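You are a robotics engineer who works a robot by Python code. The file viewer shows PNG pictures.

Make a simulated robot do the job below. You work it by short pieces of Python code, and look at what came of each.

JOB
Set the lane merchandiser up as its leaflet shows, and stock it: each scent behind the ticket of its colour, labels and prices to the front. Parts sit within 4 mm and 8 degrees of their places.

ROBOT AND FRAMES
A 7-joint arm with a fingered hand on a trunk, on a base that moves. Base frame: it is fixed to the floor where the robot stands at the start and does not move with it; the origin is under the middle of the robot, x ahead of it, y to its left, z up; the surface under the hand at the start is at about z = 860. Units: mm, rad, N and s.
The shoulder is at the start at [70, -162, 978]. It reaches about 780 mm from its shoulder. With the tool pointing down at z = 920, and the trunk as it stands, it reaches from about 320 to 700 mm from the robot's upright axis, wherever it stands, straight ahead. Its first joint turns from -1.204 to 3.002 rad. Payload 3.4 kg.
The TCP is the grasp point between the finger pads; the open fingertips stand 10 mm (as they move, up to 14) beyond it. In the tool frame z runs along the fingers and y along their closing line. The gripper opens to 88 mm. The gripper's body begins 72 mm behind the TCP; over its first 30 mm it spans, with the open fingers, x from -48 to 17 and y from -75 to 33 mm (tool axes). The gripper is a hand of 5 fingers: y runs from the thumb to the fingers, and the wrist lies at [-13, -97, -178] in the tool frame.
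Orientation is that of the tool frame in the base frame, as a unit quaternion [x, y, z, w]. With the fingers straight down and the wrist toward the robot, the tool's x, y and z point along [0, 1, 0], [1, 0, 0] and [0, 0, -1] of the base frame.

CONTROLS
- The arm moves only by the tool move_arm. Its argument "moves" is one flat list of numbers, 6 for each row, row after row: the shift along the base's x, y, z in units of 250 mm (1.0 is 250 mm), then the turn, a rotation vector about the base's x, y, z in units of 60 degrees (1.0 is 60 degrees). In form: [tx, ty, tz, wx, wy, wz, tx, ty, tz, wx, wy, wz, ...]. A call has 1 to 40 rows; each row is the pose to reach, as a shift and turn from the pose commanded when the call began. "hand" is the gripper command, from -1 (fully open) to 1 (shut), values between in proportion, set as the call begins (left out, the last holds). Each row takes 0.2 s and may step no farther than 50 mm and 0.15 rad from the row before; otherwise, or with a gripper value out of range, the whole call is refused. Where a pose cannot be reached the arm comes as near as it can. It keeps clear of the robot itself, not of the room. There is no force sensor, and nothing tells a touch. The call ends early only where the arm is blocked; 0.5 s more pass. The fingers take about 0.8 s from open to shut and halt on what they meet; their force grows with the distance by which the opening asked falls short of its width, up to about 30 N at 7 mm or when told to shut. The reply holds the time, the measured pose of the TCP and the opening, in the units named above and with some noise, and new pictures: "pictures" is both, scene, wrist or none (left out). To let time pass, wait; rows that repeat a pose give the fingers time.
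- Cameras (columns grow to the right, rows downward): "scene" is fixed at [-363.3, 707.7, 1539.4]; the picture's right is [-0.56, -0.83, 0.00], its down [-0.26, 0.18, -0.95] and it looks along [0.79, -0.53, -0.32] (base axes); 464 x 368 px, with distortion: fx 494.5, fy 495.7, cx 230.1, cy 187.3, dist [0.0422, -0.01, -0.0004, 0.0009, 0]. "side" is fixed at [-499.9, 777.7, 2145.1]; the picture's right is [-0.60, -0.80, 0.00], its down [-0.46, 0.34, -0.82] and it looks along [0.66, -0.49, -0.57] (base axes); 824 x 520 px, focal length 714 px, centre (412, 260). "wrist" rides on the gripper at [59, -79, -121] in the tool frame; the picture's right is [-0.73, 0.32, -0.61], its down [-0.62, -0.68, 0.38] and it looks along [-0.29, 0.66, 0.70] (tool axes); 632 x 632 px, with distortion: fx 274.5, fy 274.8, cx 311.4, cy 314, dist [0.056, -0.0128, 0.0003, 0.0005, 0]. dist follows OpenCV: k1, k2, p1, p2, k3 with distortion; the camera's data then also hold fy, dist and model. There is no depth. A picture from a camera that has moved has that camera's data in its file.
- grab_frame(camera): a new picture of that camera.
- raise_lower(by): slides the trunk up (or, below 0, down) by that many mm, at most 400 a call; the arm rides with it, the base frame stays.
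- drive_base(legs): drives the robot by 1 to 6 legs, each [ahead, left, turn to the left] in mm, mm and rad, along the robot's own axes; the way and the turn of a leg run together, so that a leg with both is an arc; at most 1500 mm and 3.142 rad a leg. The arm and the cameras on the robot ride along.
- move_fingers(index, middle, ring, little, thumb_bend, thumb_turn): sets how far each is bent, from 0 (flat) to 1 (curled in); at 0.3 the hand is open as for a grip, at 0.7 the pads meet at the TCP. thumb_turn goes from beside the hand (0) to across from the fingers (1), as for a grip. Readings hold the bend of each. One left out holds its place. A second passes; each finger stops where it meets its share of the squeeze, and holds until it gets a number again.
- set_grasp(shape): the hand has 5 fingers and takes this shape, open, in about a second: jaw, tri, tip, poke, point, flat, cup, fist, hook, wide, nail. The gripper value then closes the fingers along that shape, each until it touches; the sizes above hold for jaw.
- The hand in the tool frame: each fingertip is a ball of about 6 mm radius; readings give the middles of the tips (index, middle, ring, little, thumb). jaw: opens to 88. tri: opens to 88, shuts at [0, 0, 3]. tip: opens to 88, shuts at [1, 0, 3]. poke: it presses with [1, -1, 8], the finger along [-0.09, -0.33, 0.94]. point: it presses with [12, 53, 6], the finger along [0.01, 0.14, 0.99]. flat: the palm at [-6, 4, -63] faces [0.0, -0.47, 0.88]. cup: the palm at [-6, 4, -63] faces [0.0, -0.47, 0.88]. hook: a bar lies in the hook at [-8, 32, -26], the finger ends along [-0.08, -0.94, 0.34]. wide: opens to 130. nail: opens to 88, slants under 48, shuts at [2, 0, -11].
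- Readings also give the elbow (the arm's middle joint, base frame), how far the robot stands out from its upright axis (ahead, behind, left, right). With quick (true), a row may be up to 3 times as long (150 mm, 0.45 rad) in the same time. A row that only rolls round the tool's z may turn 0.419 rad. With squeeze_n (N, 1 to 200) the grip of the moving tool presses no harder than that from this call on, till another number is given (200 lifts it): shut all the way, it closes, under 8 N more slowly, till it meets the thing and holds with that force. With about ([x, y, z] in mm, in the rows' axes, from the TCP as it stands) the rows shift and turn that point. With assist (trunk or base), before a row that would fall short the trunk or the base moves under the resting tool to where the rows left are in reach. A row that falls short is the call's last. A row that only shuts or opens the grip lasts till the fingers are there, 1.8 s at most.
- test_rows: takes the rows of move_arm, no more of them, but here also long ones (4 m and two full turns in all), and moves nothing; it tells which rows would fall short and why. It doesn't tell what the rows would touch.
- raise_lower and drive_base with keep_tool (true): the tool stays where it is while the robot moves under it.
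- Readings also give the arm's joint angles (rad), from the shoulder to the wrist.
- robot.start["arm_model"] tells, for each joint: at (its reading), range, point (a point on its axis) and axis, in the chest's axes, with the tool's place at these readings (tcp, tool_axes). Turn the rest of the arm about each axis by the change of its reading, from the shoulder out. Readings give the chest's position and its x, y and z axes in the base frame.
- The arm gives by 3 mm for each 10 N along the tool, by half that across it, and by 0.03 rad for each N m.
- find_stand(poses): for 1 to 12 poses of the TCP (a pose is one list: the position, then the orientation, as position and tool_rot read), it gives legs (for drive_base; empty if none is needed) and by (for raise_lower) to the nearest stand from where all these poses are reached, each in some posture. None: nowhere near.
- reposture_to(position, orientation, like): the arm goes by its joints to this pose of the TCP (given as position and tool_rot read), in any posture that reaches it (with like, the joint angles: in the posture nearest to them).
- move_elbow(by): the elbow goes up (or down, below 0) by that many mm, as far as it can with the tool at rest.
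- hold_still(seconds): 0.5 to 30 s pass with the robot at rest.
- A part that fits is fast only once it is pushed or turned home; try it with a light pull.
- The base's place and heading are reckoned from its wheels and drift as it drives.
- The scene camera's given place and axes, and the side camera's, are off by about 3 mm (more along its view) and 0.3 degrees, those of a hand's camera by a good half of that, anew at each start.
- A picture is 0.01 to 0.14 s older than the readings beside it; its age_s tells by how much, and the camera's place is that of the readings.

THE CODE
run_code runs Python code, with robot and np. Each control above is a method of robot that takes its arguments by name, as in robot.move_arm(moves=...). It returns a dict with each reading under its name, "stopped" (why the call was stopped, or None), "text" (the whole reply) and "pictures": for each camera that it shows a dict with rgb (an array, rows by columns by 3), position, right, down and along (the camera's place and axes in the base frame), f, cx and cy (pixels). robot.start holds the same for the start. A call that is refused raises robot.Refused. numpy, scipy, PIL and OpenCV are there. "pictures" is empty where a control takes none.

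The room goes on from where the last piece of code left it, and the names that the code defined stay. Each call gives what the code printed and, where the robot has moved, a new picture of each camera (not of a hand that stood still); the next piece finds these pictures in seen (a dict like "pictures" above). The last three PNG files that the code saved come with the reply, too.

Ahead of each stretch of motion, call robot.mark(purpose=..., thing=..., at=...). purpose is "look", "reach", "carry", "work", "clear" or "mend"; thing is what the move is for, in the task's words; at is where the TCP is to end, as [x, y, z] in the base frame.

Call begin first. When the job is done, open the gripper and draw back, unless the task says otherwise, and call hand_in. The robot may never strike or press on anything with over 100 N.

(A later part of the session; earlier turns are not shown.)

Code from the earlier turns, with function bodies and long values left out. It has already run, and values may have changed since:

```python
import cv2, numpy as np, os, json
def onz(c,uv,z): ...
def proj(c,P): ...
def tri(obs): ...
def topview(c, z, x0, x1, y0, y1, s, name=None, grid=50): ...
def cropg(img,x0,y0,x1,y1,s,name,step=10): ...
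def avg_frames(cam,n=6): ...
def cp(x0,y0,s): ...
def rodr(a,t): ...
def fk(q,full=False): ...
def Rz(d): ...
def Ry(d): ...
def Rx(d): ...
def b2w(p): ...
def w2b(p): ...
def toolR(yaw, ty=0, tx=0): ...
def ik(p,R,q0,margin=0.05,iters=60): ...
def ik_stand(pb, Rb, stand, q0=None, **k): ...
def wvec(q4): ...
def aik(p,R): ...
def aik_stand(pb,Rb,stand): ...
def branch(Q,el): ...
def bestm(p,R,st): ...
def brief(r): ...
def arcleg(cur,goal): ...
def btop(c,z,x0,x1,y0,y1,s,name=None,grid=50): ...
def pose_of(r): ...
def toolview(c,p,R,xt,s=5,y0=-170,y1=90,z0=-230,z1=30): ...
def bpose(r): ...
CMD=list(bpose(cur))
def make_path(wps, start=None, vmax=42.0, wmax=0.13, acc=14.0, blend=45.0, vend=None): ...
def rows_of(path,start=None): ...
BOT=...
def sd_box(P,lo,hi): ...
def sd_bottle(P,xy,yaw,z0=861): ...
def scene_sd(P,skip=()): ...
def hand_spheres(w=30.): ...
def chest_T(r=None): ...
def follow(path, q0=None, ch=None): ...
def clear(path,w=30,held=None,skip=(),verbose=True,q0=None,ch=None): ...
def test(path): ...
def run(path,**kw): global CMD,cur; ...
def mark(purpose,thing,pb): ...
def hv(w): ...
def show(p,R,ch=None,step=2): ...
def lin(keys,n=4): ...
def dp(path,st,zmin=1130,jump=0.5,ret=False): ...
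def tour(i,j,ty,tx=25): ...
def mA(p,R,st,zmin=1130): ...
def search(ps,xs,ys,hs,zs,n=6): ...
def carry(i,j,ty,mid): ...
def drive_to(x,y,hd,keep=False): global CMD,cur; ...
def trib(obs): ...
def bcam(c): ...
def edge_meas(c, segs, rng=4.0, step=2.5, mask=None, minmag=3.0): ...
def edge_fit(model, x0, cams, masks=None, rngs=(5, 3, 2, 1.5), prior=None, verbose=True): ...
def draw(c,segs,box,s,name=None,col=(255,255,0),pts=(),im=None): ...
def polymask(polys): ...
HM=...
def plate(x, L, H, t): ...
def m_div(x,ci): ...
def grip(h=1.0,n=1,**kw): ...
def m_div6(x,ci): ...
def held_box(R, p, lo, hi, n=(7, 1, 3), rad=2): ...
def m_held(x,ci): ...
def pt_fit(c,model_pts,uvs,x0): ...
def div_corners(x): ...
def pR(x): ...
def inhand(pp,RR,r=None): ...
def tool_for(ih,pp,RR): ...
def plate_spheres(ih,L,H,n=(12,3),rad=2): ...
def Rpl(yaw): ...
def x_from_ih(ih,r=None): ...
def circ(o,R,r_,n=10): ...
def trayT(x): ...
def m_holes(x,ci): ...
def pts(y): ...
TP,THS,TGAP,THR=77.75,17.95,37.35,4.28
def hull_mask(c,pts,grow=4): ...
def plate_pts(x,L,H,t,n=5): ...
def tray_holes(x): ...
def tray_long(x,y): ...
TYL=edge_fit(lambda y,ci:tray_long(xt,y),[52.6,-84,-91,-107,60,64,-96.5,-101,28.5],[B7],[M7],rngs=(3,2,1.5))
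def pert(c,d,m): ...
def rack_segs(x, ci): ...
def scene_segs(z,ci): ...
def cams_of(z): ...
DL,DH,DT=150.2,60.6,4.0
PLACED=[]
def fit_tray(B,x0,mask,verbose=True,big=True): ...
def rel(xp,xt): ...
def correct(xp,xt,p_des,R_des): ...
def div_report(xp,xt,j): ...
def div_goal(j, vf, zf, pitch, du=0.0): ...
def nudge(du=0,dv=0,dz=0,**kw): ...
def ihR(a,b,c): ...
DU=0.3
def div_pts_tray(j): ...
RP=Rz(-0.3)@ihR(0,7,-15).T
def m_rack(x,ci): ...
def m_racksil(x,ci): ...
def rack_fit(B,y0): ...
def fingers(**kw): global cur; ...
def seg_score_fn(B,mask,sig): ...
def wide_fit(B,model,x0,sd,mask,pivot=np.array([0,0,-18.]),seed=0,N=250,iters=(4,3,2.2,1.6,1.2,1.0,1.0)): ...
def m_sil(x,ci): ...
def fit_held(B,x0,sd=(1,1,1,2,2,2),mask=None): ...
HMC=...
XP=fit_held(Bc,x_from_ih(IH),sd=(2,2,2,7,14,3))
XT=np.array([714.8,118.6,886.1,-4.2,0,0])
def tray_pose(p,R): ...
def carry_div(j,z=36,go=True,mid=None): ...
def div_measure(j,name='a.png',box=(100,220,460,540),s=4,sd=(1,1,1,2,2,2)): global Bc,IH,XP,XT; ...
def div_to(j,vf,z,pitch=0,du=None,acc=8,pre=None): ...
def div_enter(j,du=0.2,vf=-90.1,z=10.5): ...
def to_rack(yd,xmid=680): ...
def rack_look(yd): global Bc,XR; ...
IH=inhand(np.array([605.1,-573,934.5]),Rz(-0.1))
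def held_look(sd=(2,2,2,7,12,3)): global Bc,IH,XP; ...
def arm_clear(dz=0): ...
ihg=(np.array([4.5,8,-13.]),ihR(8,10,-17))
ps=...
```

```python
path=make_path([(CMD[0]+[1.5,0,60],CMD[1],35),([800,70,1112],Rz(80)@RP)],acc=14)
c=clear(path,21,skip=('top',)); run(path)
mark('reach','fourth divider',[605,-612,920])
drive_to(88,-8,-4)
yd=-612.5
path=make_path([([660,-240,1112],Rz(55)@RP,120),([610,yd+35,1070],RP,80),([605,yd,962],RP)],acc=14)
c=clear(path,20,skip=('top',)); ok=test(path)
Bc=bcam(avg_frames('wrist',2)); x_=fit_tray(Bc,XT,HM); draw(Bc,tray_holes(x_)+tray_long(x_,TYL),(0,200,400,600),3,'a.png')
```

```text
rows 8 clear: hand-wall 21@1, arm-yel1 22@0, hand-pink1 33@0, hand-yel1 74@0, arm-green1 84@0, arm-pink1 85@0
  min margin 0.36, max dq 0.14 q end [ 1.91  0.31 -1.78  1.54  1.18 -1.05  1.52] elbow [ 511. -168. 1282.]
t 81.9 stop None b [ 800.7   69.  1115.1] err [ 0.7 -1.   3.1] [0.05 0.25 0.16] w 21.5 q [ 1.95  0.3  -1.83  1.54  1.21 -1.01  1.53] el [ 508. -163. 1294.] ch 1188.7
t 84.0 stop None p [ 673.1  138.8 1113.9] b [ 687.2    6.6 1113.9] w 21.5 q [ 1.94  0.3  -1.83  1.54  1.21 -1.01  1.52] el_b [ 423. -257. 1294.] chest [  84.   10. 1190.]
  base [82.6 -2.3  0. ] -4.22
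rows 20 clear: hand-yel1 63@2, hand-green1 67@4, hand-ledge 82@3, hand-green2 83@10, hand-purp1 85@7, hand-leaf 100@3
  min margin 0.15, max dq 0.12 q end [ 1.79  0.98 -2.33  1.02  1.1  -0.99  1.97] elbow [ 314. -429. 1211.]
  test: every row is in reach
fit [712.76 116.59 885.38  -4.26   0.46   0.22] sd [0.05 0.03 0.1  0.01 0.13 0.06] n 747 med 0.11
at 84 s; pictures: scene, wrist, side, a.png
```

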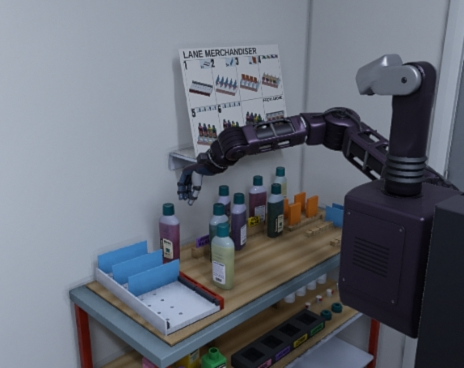

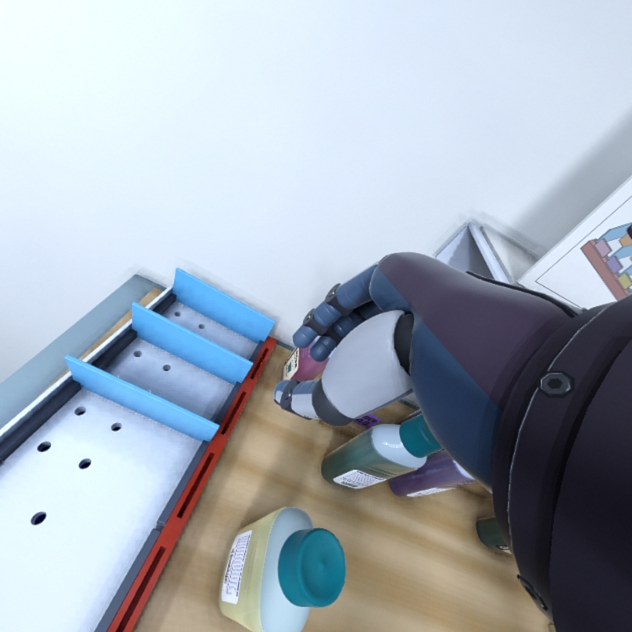

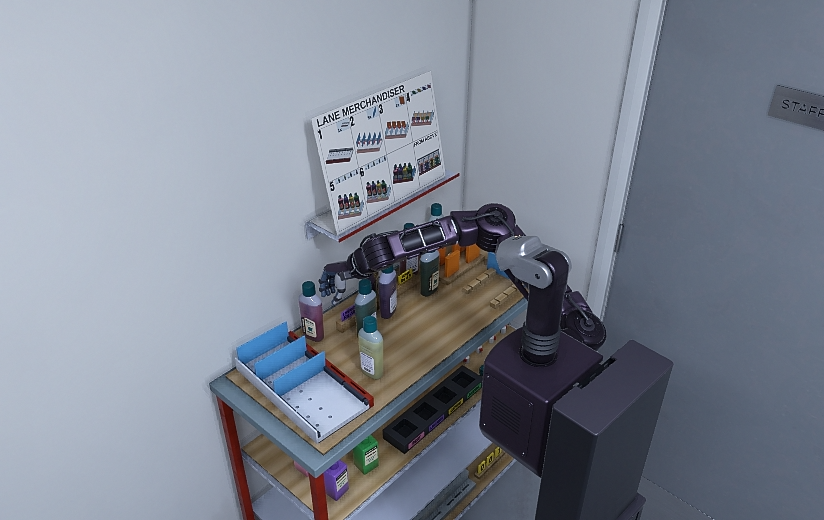

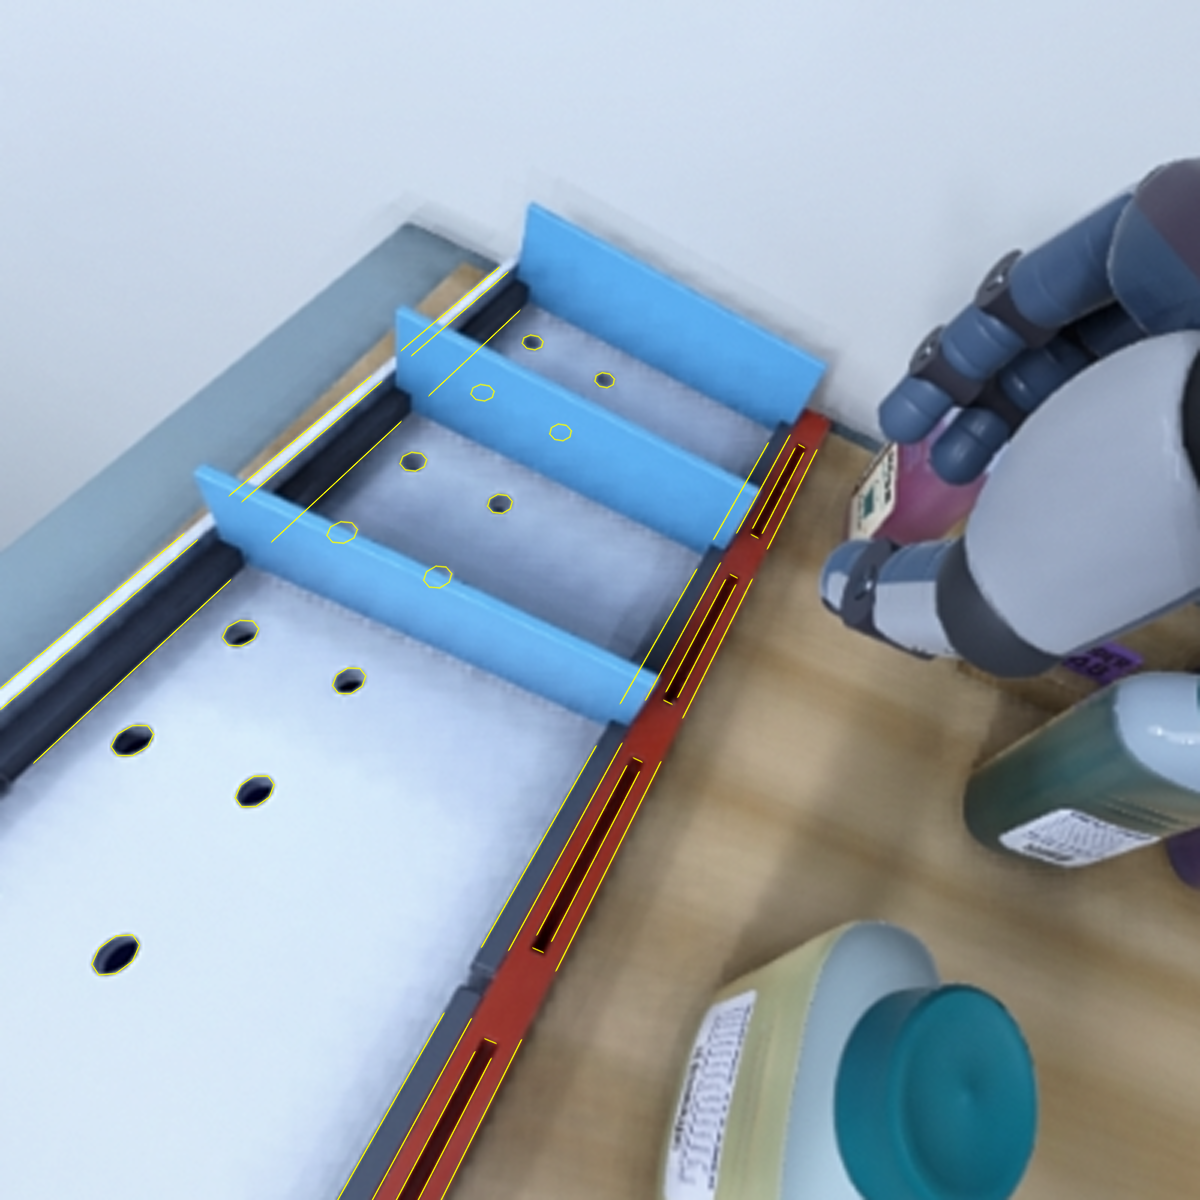

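```python
XT=np.r_[x_[:4],0,0]; BS2=Bc
if ok and c>15: run(path,hand=hv(19)); rack_look(yd-1)
```

```text
t 88.4 stop None b [ 603.8 -611.7  960.8] err [-1.2  0.8 -1.2] [0.09 0.05 0.22] w 18.5 q [ 1.7   1.02 -2.14  1.04  1.   -1.06  1.94] el [ 304. -433. 1199.] ch 1191.6
fit [ 601.77 -613.52  934.2    -0.35    0.25   -0.03] sd [0.15 0.09 0.14 0.09 0.06 0.14] n 123 med 0.06
bottom [ 601.8  -613.25  873.6 ] top [ 601.77 -613.52  934.2 ]
at 88 s; pictures: scene, wrist, side, a.png
```

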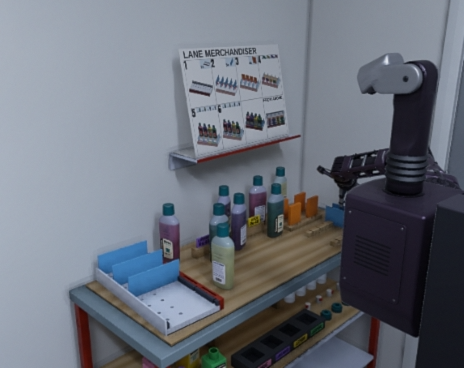

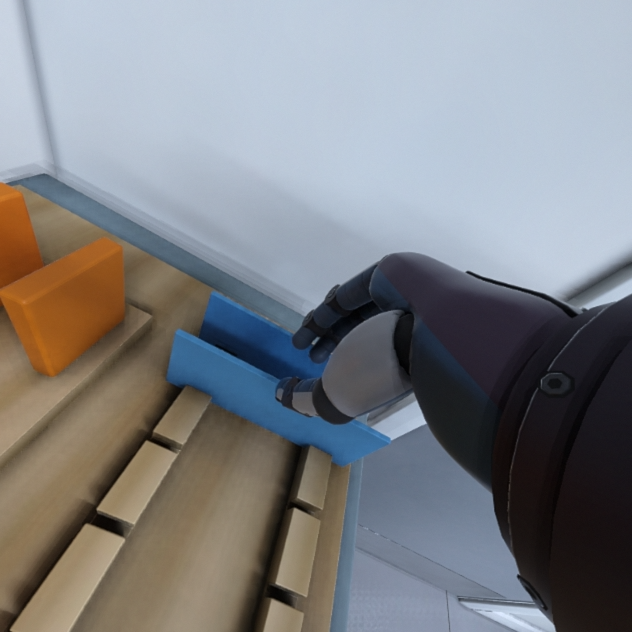

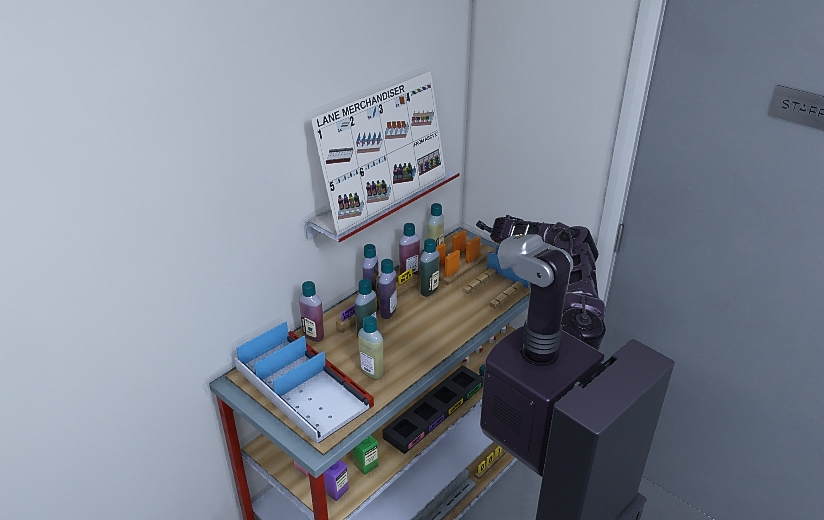

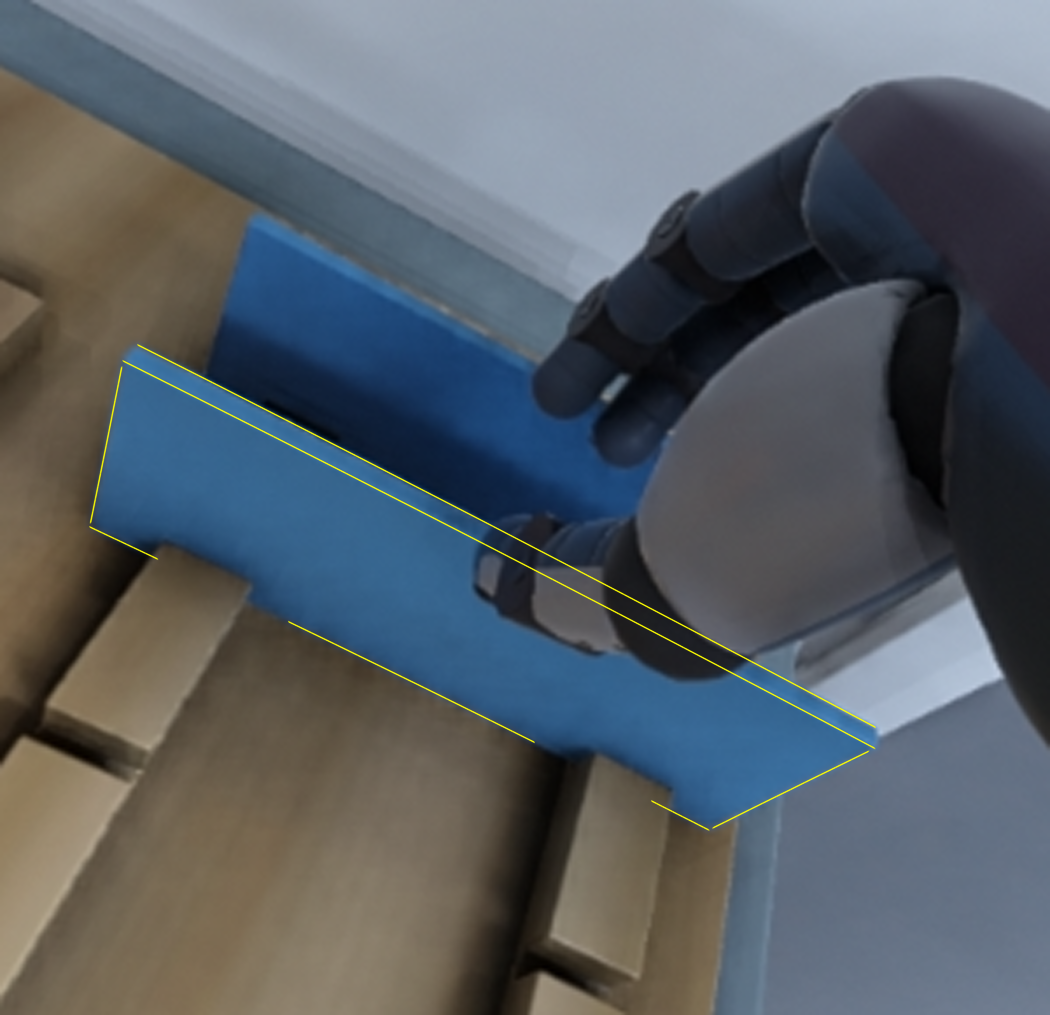

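```python
def div_pick():
    global IH
    pp,RR=pR(XR); bot=pp+RR@[0,0,-DH]
    run(make_path([([pp[0]+0.7,pp[1]+1.0,940],RP,8),([pp[0]+0.7,bot[1]+1.8,918],RP)],acc=9))
    fingers(index=0.69,middle=0.69,ring=0.665,little=0.665,thumb_bend=0.77); IH=ihg
def carry_div2(j,z=45):
    pS,RS=tool_for(IH,*tray_pose(*div_goal(j,-91.5,z,0,DU)))
    HD=plate_spheres(IH,DL,DH); Rpl=lambda yaw: tool_for(IH,[0,0,0],Rz(yaw))[1]; p=CMD[0]
    path=make_path([(p+[0,0,60],CMD[1],30),([603,p[1]+50,1085],Rpl(8),70),([630,-250,1128],Rpl(55),120),([pS[0],85,1125],RS,70),(pS+[0,0,25],RS,20),(pS,RS)],acc=13)
    c=clear(path,4,HD,skip=('top',)); ok=test(path)
    clear([(pS-[0,0,z],RS)],20,None,skip=('top',),q0=follow(path)[-1][0])
    if ok and c>12: run(path); return True
div_pick(); mark('carry','fourth divider',[635,107,925])
if carry_div2(1): div_measure(1,sd=(2,2,2,6,9,4),box=(0,180,460,600),s=3)
```

```text
t 89.6 stop None b [ 602.3 -609.9  917.6] err [-0.2  1.6 -0.4] [0.12 0.15 0.1 ] w 18.5 q [ 1.59  0.99 -2.13  1.    0.98 -0.99  2.02] el [ 313. -430. 1183.] ch 1191.6
t 90.8 b [ 602.2 -610.1  917.7] w 0.0 [[5.2, 11.5, 4.8], [-10.4, 10.7, 4.4], [-23.9, 12.9, 0.9], [-35.7, 14.6, -9.9], [2.0, 2.1, 0.4]] [0.62, 0.64, 0.64, 0.65, 0.76, 1.0]
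rows 26 clear: held-yel1 32@19, held-green2 43@8, held-green1 55@13, held-purp1 64@11, hand-yel1 67@25, held-ledge 103@10
  min margin 0.18, max dq 0.15 q end [ 1.81  0.03 -2.11  1.68  0.7  -0.94  2.15] elbow [ 446. -178. 1250.]
  test: every row is in reach
rows 1 clear: hand-yel1 64@0, arm-yel1 91@0, hand-pink1 175@0, hand-green1 175@0, arm-green1 229@0, hand-wall 258@0
  min margin 0.41, max dq 0.12 q end [ 1.7   0.01 -2.15  1.63  0.58 -0.94  2.2 ] elbow [ 451. -174. 1215.]
t 96.4 stop None b [627.9 106.9 975.8] err [-1.4  1.8 -0.1] [-0.07  0.18 -0.06] w 0.0 q [ 1.7   0.08 -1.97  1.69  0.67 -1.04  2.02] el [ 451. -193. 1219.] ch 1189.8
fit [636.46 107.96 995.19  74.28   7.78   3.65] sd [0.06 0.12 0.06 0.1  0.08 0.09] n 146 med 0.05
fit [712.79 117.12 887.21  -4.22   0.34   0.14] sd [0.06 0.06 0.17 0.03 0.11 0.08] n 486 med 0.08
rear bottom du 7.70 v 56.93 z 42.82 | front bottom du -20.94 v -90.16 z 53.08 | dv -1.11 top du 2.03 angles [-11.54   7.58   3.95]
  ih [  5.6  12.3 -16.4] [ 21.44  13.73 -22.55] [[5.2, 11.5, 4.8], [-8.0, 6.8, 2.8], [-24.0, 10.4, 0.4], [-35.4, 11.4, -9.9], [3.6, 0.9, 0.6]]
at 96 s; pictures: scene, wrist, side, a.png
```

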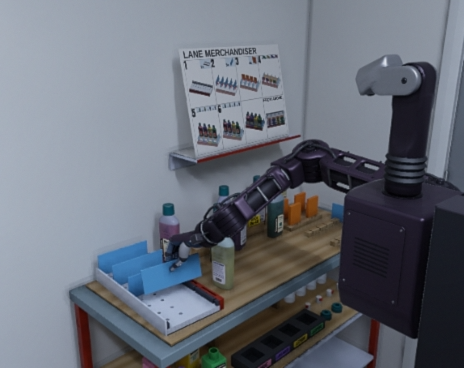

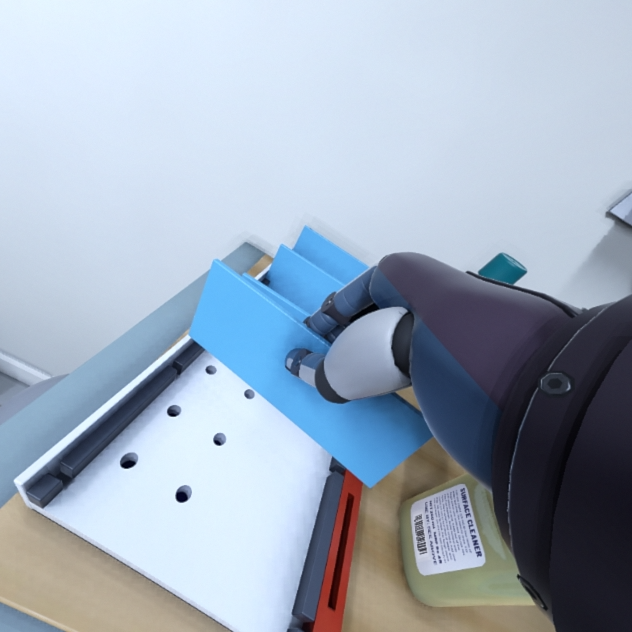

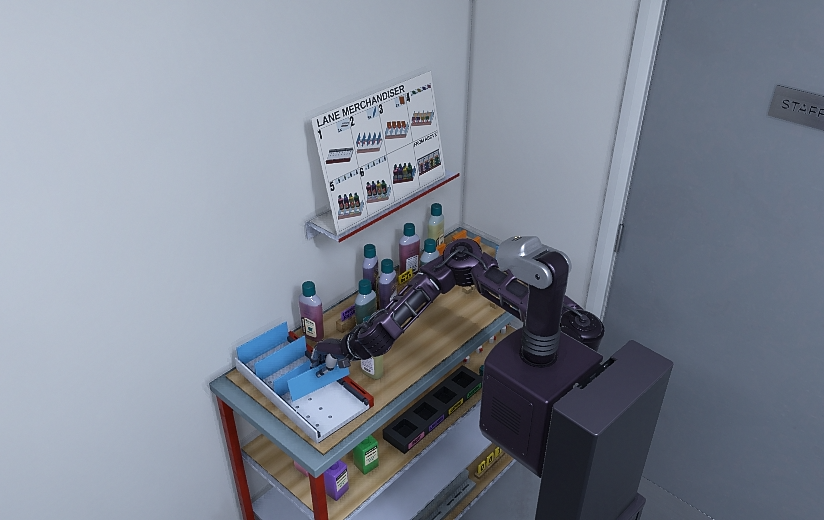

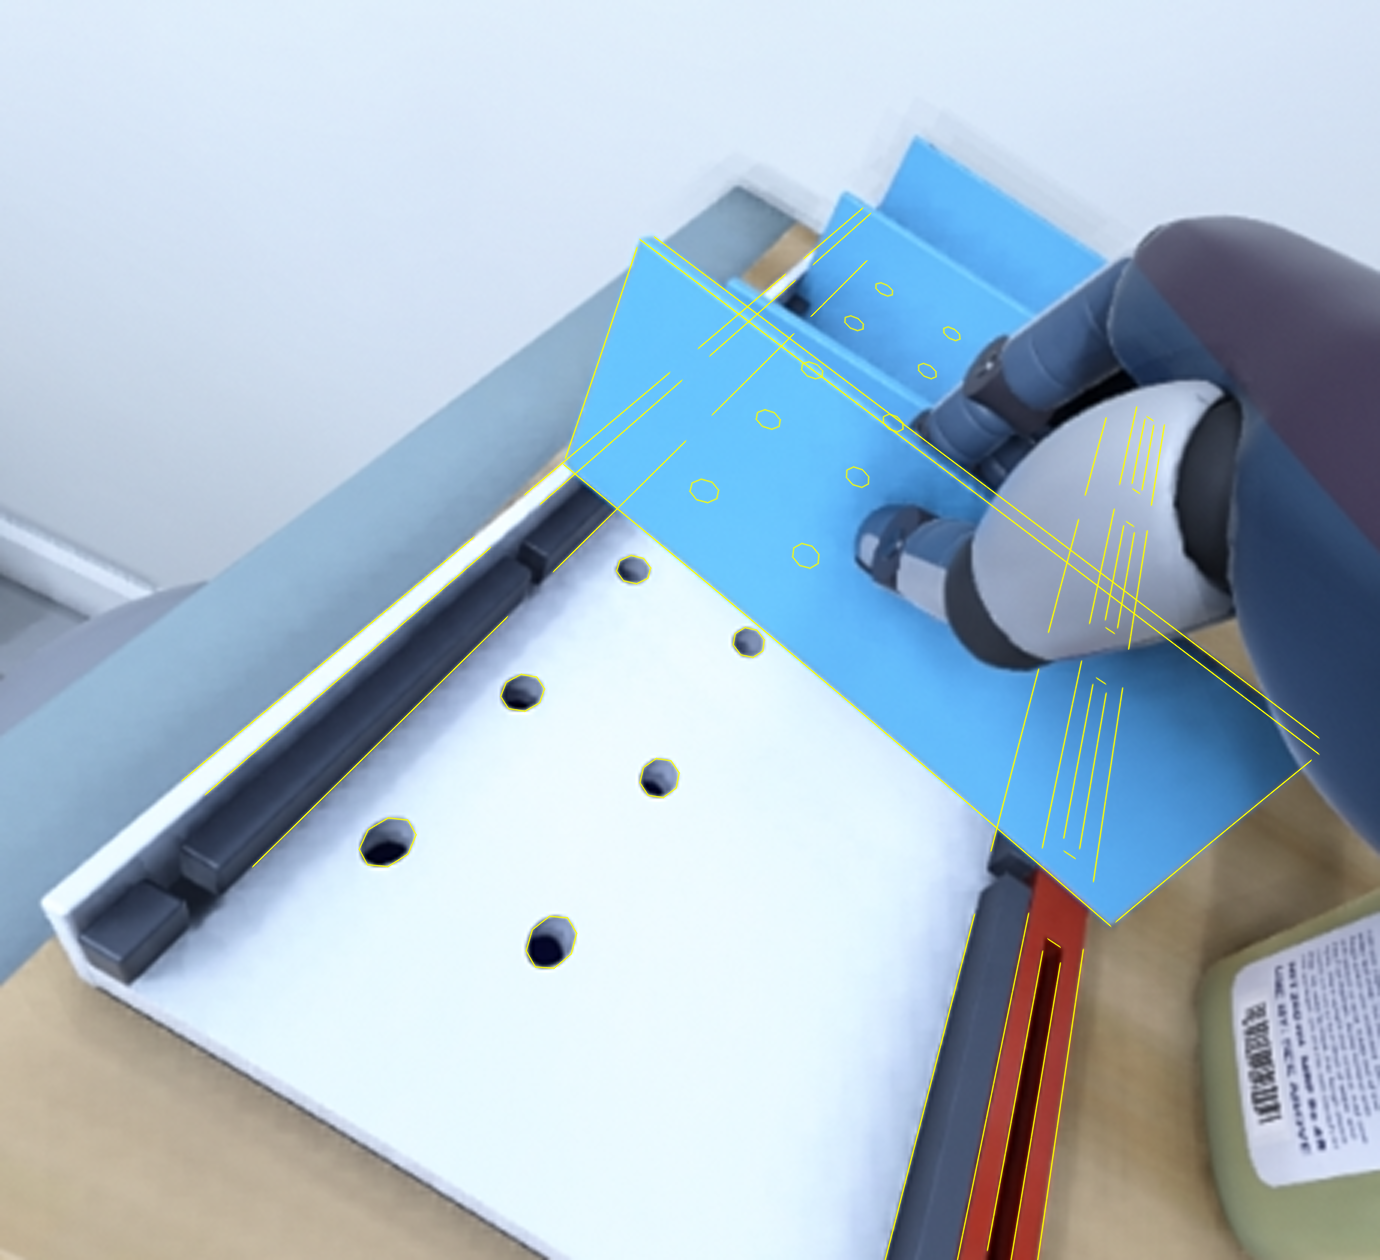

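```python
for k in BOT: BOT[k]=[BOT[k][0]-2,BOT[k][1]-1]
A=correct(XP,XT,*div_goal(1,-90.4,0,0,DU)); pth=make_path([A]); c=clear(pth,20,skip=('top',)); ok=test(pth)
if c>12 and ok: div_to(1,-92.1,29); div_measure(1,s=3)
```

```text
rows 5 clear: hand-yel1 49@4, arm-yel1 73@4, hand-pink1 170@4, hand-green1 173@4, arm-green1 210@4, hand-ledge 239@0
  min margin 0.40, max dq 0.16 q end [ 1.58  0.14 -2.08  1.68  0.23 -0.86  2.14] elbow [ 449. -214. 1177.]
  test: every row is in reach
t 98.4 stop None b [630.5 102.8 956.3] err [-0.2  0.5 -0.4] [-0.09  0.29 -0.28] w 0.0 q [ 1.61  0.18 -2.01  1.73  0.32 -0.89  2.05] el [ 448. -221. 1190.] ch 1190.0
fit [636.7  104.82 976.28  85.5    0.45  -0.32] sd [0.07 0.11 0.06 0.1  0.08 0.08] n 145 med 0.05
fit [712.92 116.52 887.02  -4.23   0.43   0.2 ] sd [0.05 0.08 0.14 0.03 0.1  0.07] n 484 med 0.14
rear bottom du 2.38 v 58.37 z 28.39 | front bottom du 1.66 v -91.83 z 28.66 | dv -1.23 top du 2.29 angles [-0.27  0.25  0.11]
  ih [  5.7  12.9 -15.6] [ 21.58  13.89 -22.59] [[5.2, 11.5, 4.8], [-8.0, 6.8, 2.8], [-24.0, 10.4, 0.4], [-35.4, 11.4, -9.9], [3.6, 0.9, 0.6]]
at 98 s; pictures: scene, wrist, side, a.png
```

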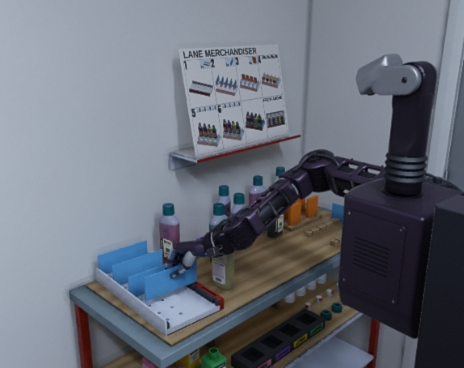

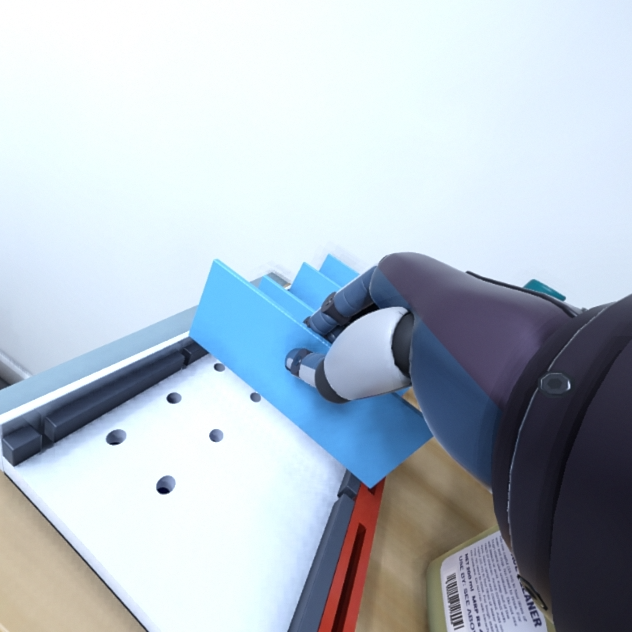

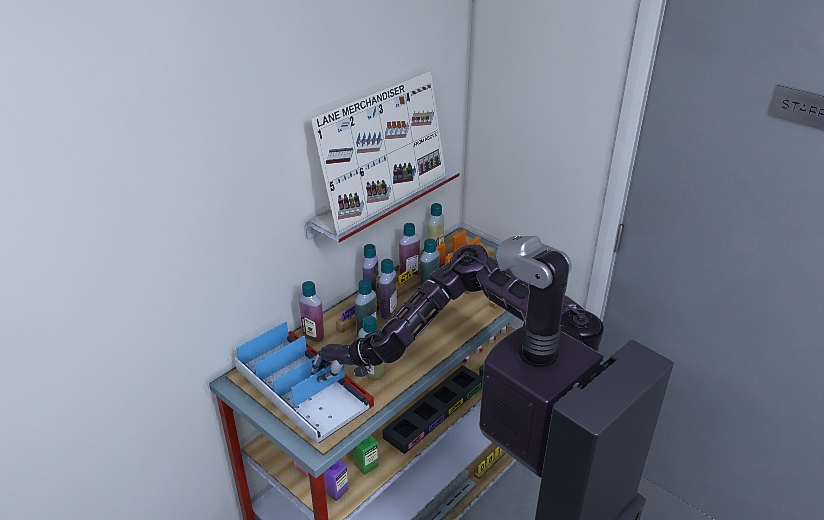

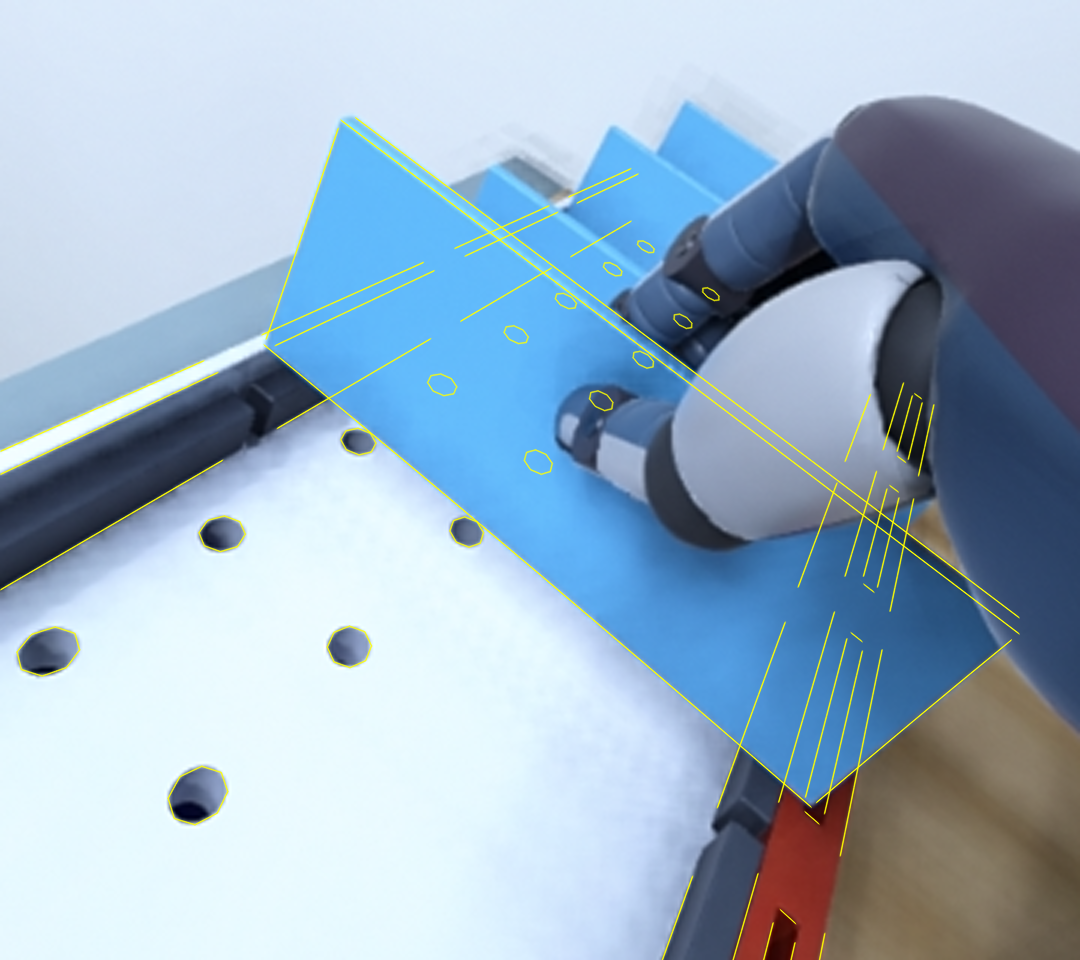

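```python
def tray_long(x,y):
    f,o,R=trayT(x); S=[]; vr0,vf1,vf0,vfo,vw0,vw1,ts0,ts1,tl=y; h=14.; hw=24.
    for k in range(4):
        a,b=(k-2)*TP+8,(k-1)*TP-8; c=(k-1.5)*TP
        S+=[(f(a,vr0,0),f(b,vr0,0)),(f(a,vf1,0),f(b,vf1,0)),(f(a,vf0,h),f(b,vf0,h)),(f(a,vfo,h),f(b,vfo,h)),(f(a,vw0,hw),f(b,vw0,hw)),(f(a,vw1,hw),f(b,vw1,hw)),
            (f(c-tl+3,ts0,h),f(c+tl-3,ts0,h)),(f(c-tl+3,ts1,h),f(c+tl-3,ts1,h)),(f(c-tl,ts0-.7,h),f(c-tl,ts1+.7,h)),(f(c+tl,ts0-.7,h),f(c+tl,ts1+.7,h))]
    return S
M_=HMC|hull_mask(Bc,plate_pts(XP,DL,DH,DT))
for pts_ in PLACED: M_|=hull_mask(Bc,[trayT(XT)[1]+trayT(XT)[2]@p for p in pts_],4)
xh=edge_fit(lambda x,ci:tray_holes(x),XT,[Bc],[M_],prior=[50,50,5,5,.3,.3],rngs=(2,1.5))
print(edge_fit(lambda y,ci:tray_long(xh,y),TYL,[Bc],[M_],rngs=(3,2,1.5),verbose=False))
TYL[4]=60.23; TYL[5]=64.53
div_measure(1,name=None)
div_to(1,-91.8,17.5,acc=6); div_measure(1,s=3)
```

```text
fit [713.16 116.51 886.7   -4.31   0.17   0.13] sd [0.13 0.17 0.23 0.08 0.2  0.13] n 89 med 0.07
[  52.66  -83.78  -91.51 -106.64   59.96   64.3   -96.7  -101.54   28.42]
fit [636.7  104.82 976.27  85.5    0.45  -0.31] sd [0.07 0.11 0.06 0.1  0.08 0.08] n 145 med 0.05
fit [712.97 116.37 887.03  -4.18   0.65   0.05] sd [0.06 0.08 0.14 0.04 0.12 0.07] n 484 med 0.16
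rear bottom du 2.44 v 58.67 z 28.32 | front bottom du 1.62 v -91.53 z 29.20 | dv -0.93 top du 2.45 angles [-0.32  0.39  0.34]
  ih [  5.7  12.9 -15.6] [ 21.58  13.88 -22.59] [[5.2, 11.5, 4.8], [-8.0, 6.8, 2.8], [-24.0, 10.4, 0.4], [-35.4, 11.4, -9.9], [3.6, 0.9, 0.6]]
t 99.4 stop None b [627.8 102.7 946.2] err [-0.9  0.6  0.8] [-0.21  0.04 -0.07] w 0.0 q [ 1.57  0.18 -2.01  1.73  0.27 -0.89  2.06] el [ 446. -225. 1176.] ch 1190.0
fit [633.96 105.2  964.41  86.05  -0.1   -0.44] sd [0.07 0.11 0.06 0.1  0.07 0.08] n 147 med 0.07
fit [712.74 117.38 886.3   -4.13   0.55   0.05] sd [0.08 0.11 0.15 0.04 0.14 0.07] n 476 med 0.19
rear bottom du -0.11 v 57.91 z 17.46 | front bottom du 0.39 v -92.29 z 17.76 | dv -1.69 top du -0.01 angles [ 0.19 -0.14  0.11]
  ih [  5.7  12.5 -13.7] [ 21.6   14.   -22.71] [[5.2, 11.5, 4.8], [-8.0, 6.8, 2.8], [-24.0, 10.4, 0.4], [-35.4, 11.4, -9.9], [3.6, 0.9, 0.6]]
at 99 s; pictures: scene, wrist, side, a.png
```

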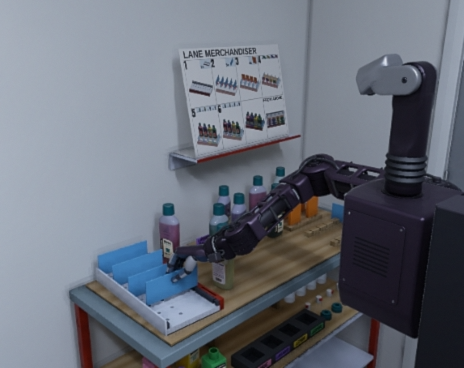

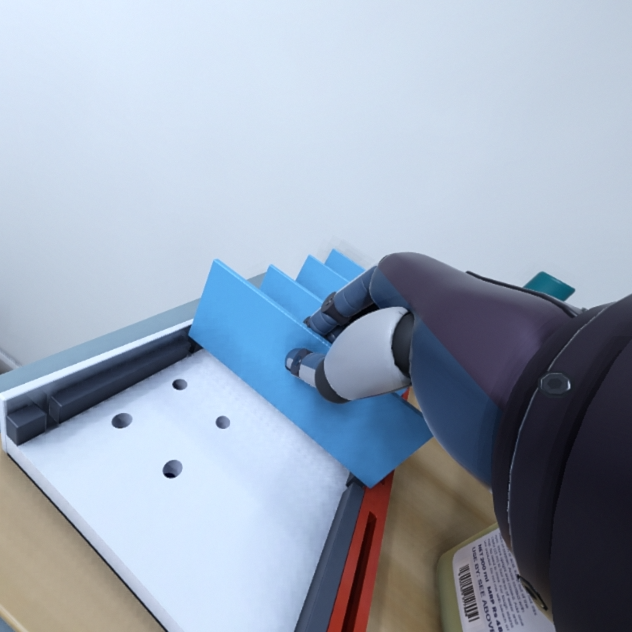

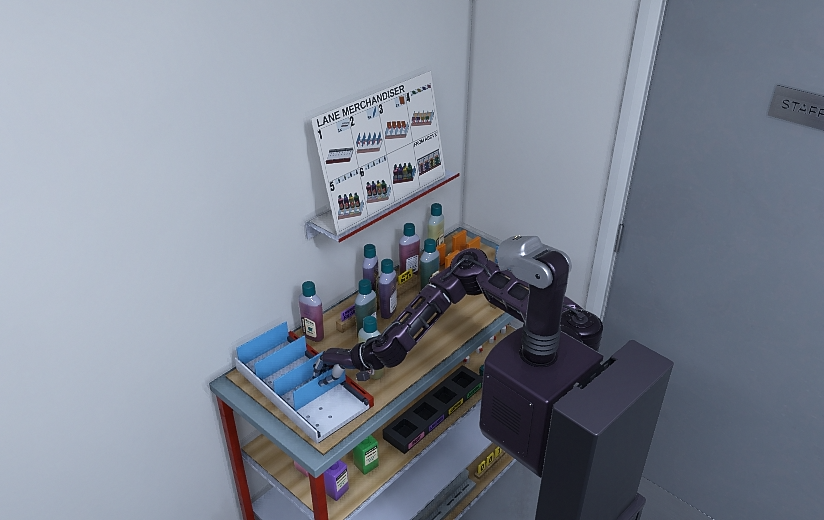

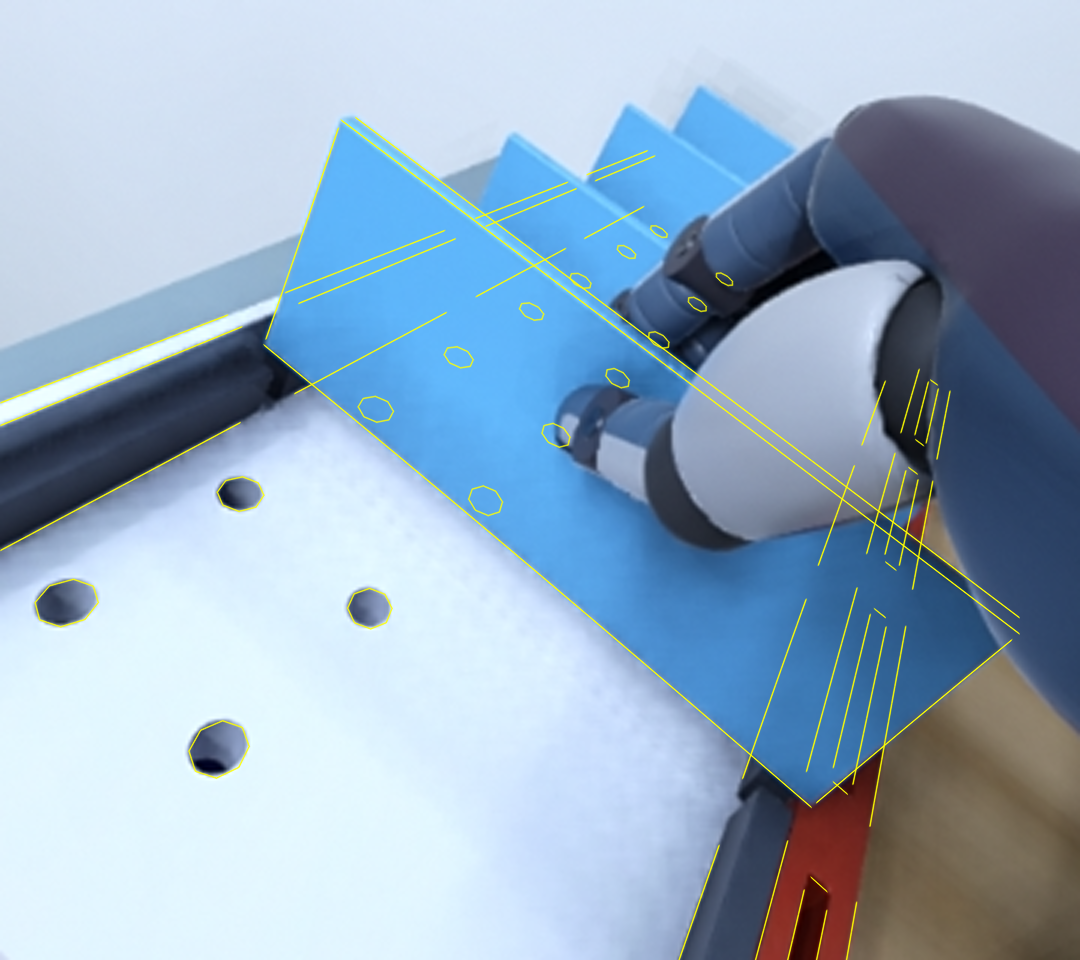

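```python
div_enter(1,du=0.35); div_measure(1,s=3)
```

```text
t 100.6 stop None b [629.1 104.5 937.7] err [-0.1  0.3 -0.6] [-0.36 -0.1   0.18] w 0.0 q [ 1.55  0.17 -2.01  1.71  0.25 -0.89  2.06] el [ 448. -219. 1171.] ch 1190.0
fit [635.14 107.85 957.88  85.52   0.51  -0.29] sd [0.08 0.13 0.07 0.11 0.08 0.1 ] n 142 med 0.08
fit [712.97 117.85 886.58  -4.18   0.34   0.08] sd [0.06 0.09 0.15 0.04 0.11 0.07] n 483 med 0.2
rear bottom du 0.69 v 59.81 z 10.62 | front bottom du -0.08 v -90.39 z 10.75 | dv 0.21 top du 0.76 angles [-0.29  0.43  0.05]
  ih [  6.9  13.3 -15.2] [ 22.4   14.33 -23.03] [[5.2, 11.5, 4.8], [-8.0, 6.8, 2.8], [-24.0, 10.4, 0.4], [-35.4, 11.4, -9.9], [3.6, 0.9, 0.6]]
at 101 s; pictures: scene, wrist, side, a.png
```

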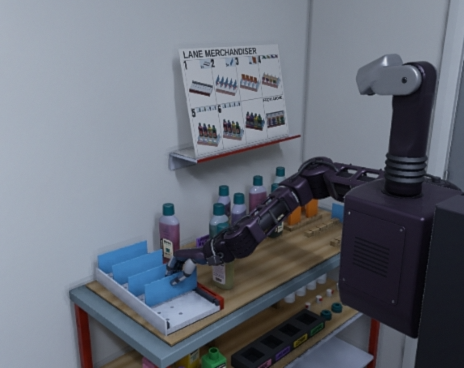

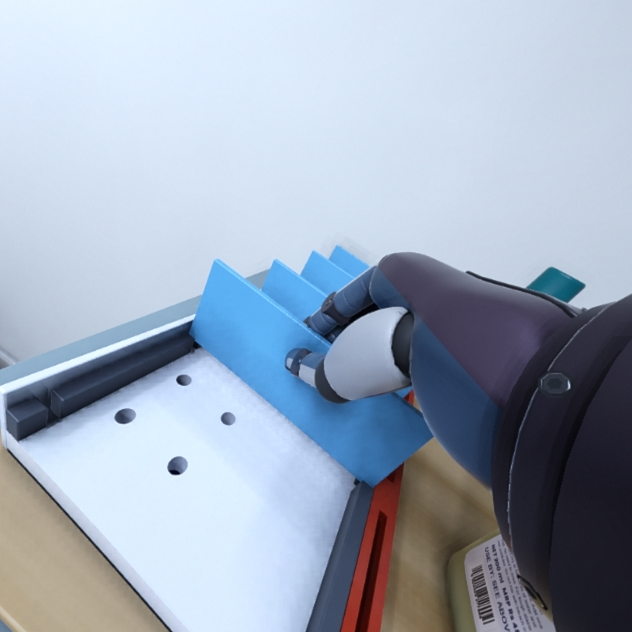

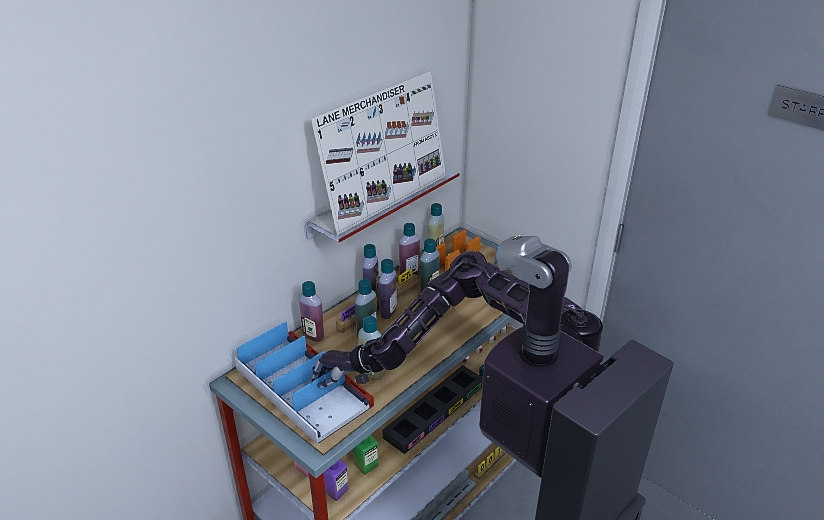

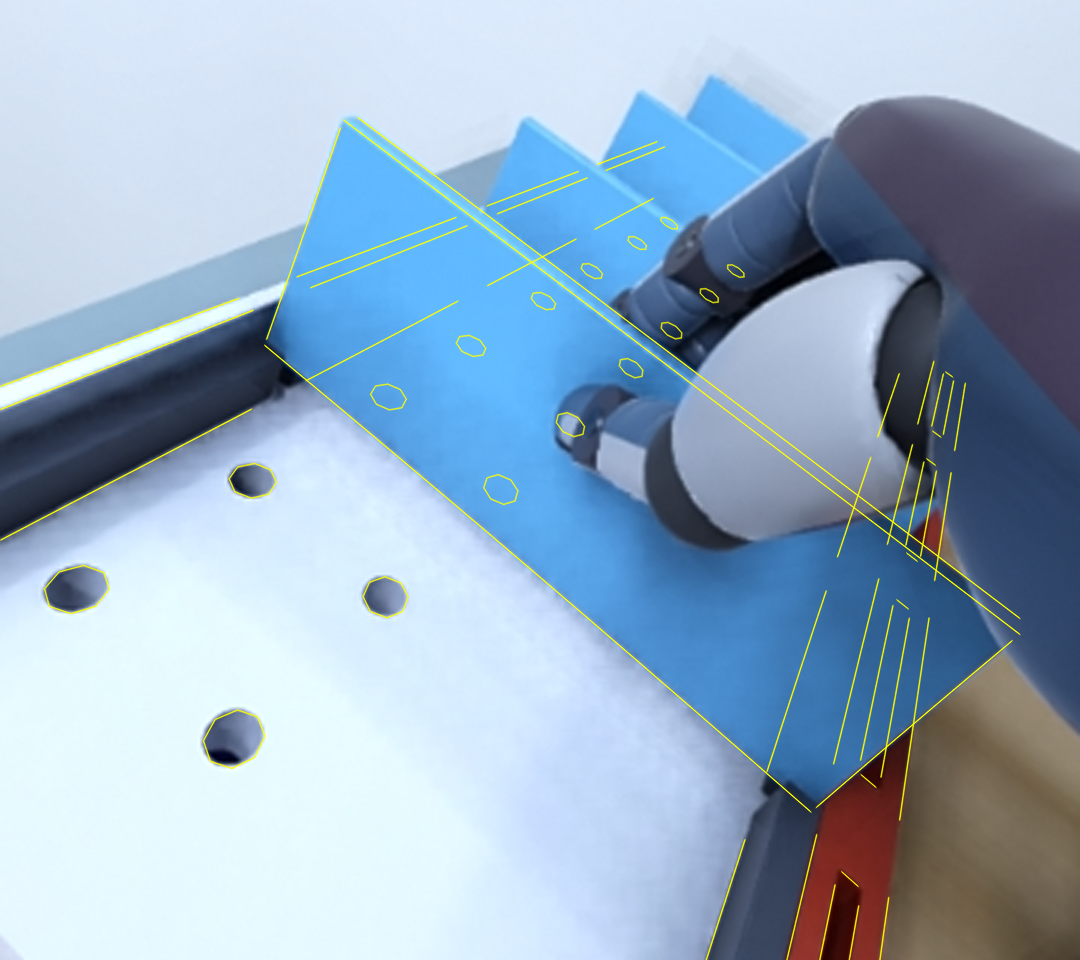

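```python
mark('work','fourth divider',CMD[0]-[0,0,12])
div_to(1,-90.4,-1.5,du=0.4,acc=5); div_measure(1,name=None)
mark('clear','fourth divider',CMD[0]+[0,0,60])
grip(hv(26)); PLACED.append(div_pts_tray(1))
yd=-653
path=make_path([(CMD[0]+[2,0,70],CMD[1],40),([625,60,1105],Rz(85)@RP,70),([630,-250,1112],Rz(52)@RP,120),([606,yd+50,1060],Rz(3)@RP,80),([602.5,yd,962],RP)],acc=14)
c=clear(path,26,skip=('top',)); ok=test(path)
if ok and c>15:
    mark('reach','fifth divider',[602,yd,918]); run(path); rack_look(yd)
```

```text
t 101.9 stop None b [628.9 105.7 927.2] err [-0.   1.4  1.1] [ 0.05 -0.1  -0.  ] w 0.0 q [ 1.52  0.17 -2.03  1.69  0.2  -0.88  2.09] el [ 448. -219. 1161.] ch 1191.9
fit [635.13 106.95 946.53  85.58   0.17   0.12] sd [0.08 0.14 0.08 0.13 0.08 0.12] n 135 med 0.07
fit [713.36 117.   885.26  -4.23   0.08   0.07] sd [0.05 0.07 0.13 0.04 0.06 0.06] n 497 med 0.21
rear bottom du 0.53 v 59.18 z 0.34 | front bottom du 0.04 v -91.02 z 0.86 | dv -0.42 top du 0.40 angles [-0.19  0.1   0.2 ]
  ih [  4.8  12.9 -15. ] [ 22.49  14.36 -23.92] [[5.2, 11.5, 4.8], [-8.0, 8.4, 3.4], [-24.0, 10.4, 0.4], [-35.4, 11.4, -9.9], [3.6, 0.9, 0.6]]
t 103.1 stop None b [628.7 105.4 926.3] err [-0.3  1.2  0.2] [-0.03  0.16 -0.06] w 26.1 q [ 1.52  0.17 -2.03  1.69  0.2  -0.88  2.09] el [ 448. -219. 1161.] ch 1191.8
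  tips [[4.7, 19.1, 3.2], [-9.0, 18.6, 3.0], [-24.0, 20.0, 0.5], [-36.0, 20.9, -9.4], [1.2, -19.6, 1.4]] [0.58, 0.58, 0.58, 0.58, 0.58, 1.0]
rows 26 clear: hand-yel1 49@0, arm-yel1 75@0, hand-green1 88@10, hand-green2 92@16, hand-rwall 92@25, hand-purp1 105@12
  min margin 0.17, max dq 0.22 q end [ 1.68  0.96 -2.25  0.78  1.2  -0.89  1.78] elbow [ 323. -424. 1195.]
  test: every row is in reach
t 108.8 stop None b [ 600.8 -652.9  962.3] err [-1.7  0.1  0.3] [ 0.21 -0.21  0.02] w 26.6 q [ 1.68  0.98 -2.17  0.82  1.14 -0.94  1.78] el [ 317. -426. 1192.] ch 1188.0
fit [ 601.34 -654.1   934.49   -0.34    0.16   -0.01] sd [0.14 0.08 0.14 0.09 0.06 0.14] n 122 med 0.06
bottom [ 601.35 -653.92  873.89] top [ 601.34 -654.1   934.49]
at 109 s; pictures: scene, wrist, side, a.png
```

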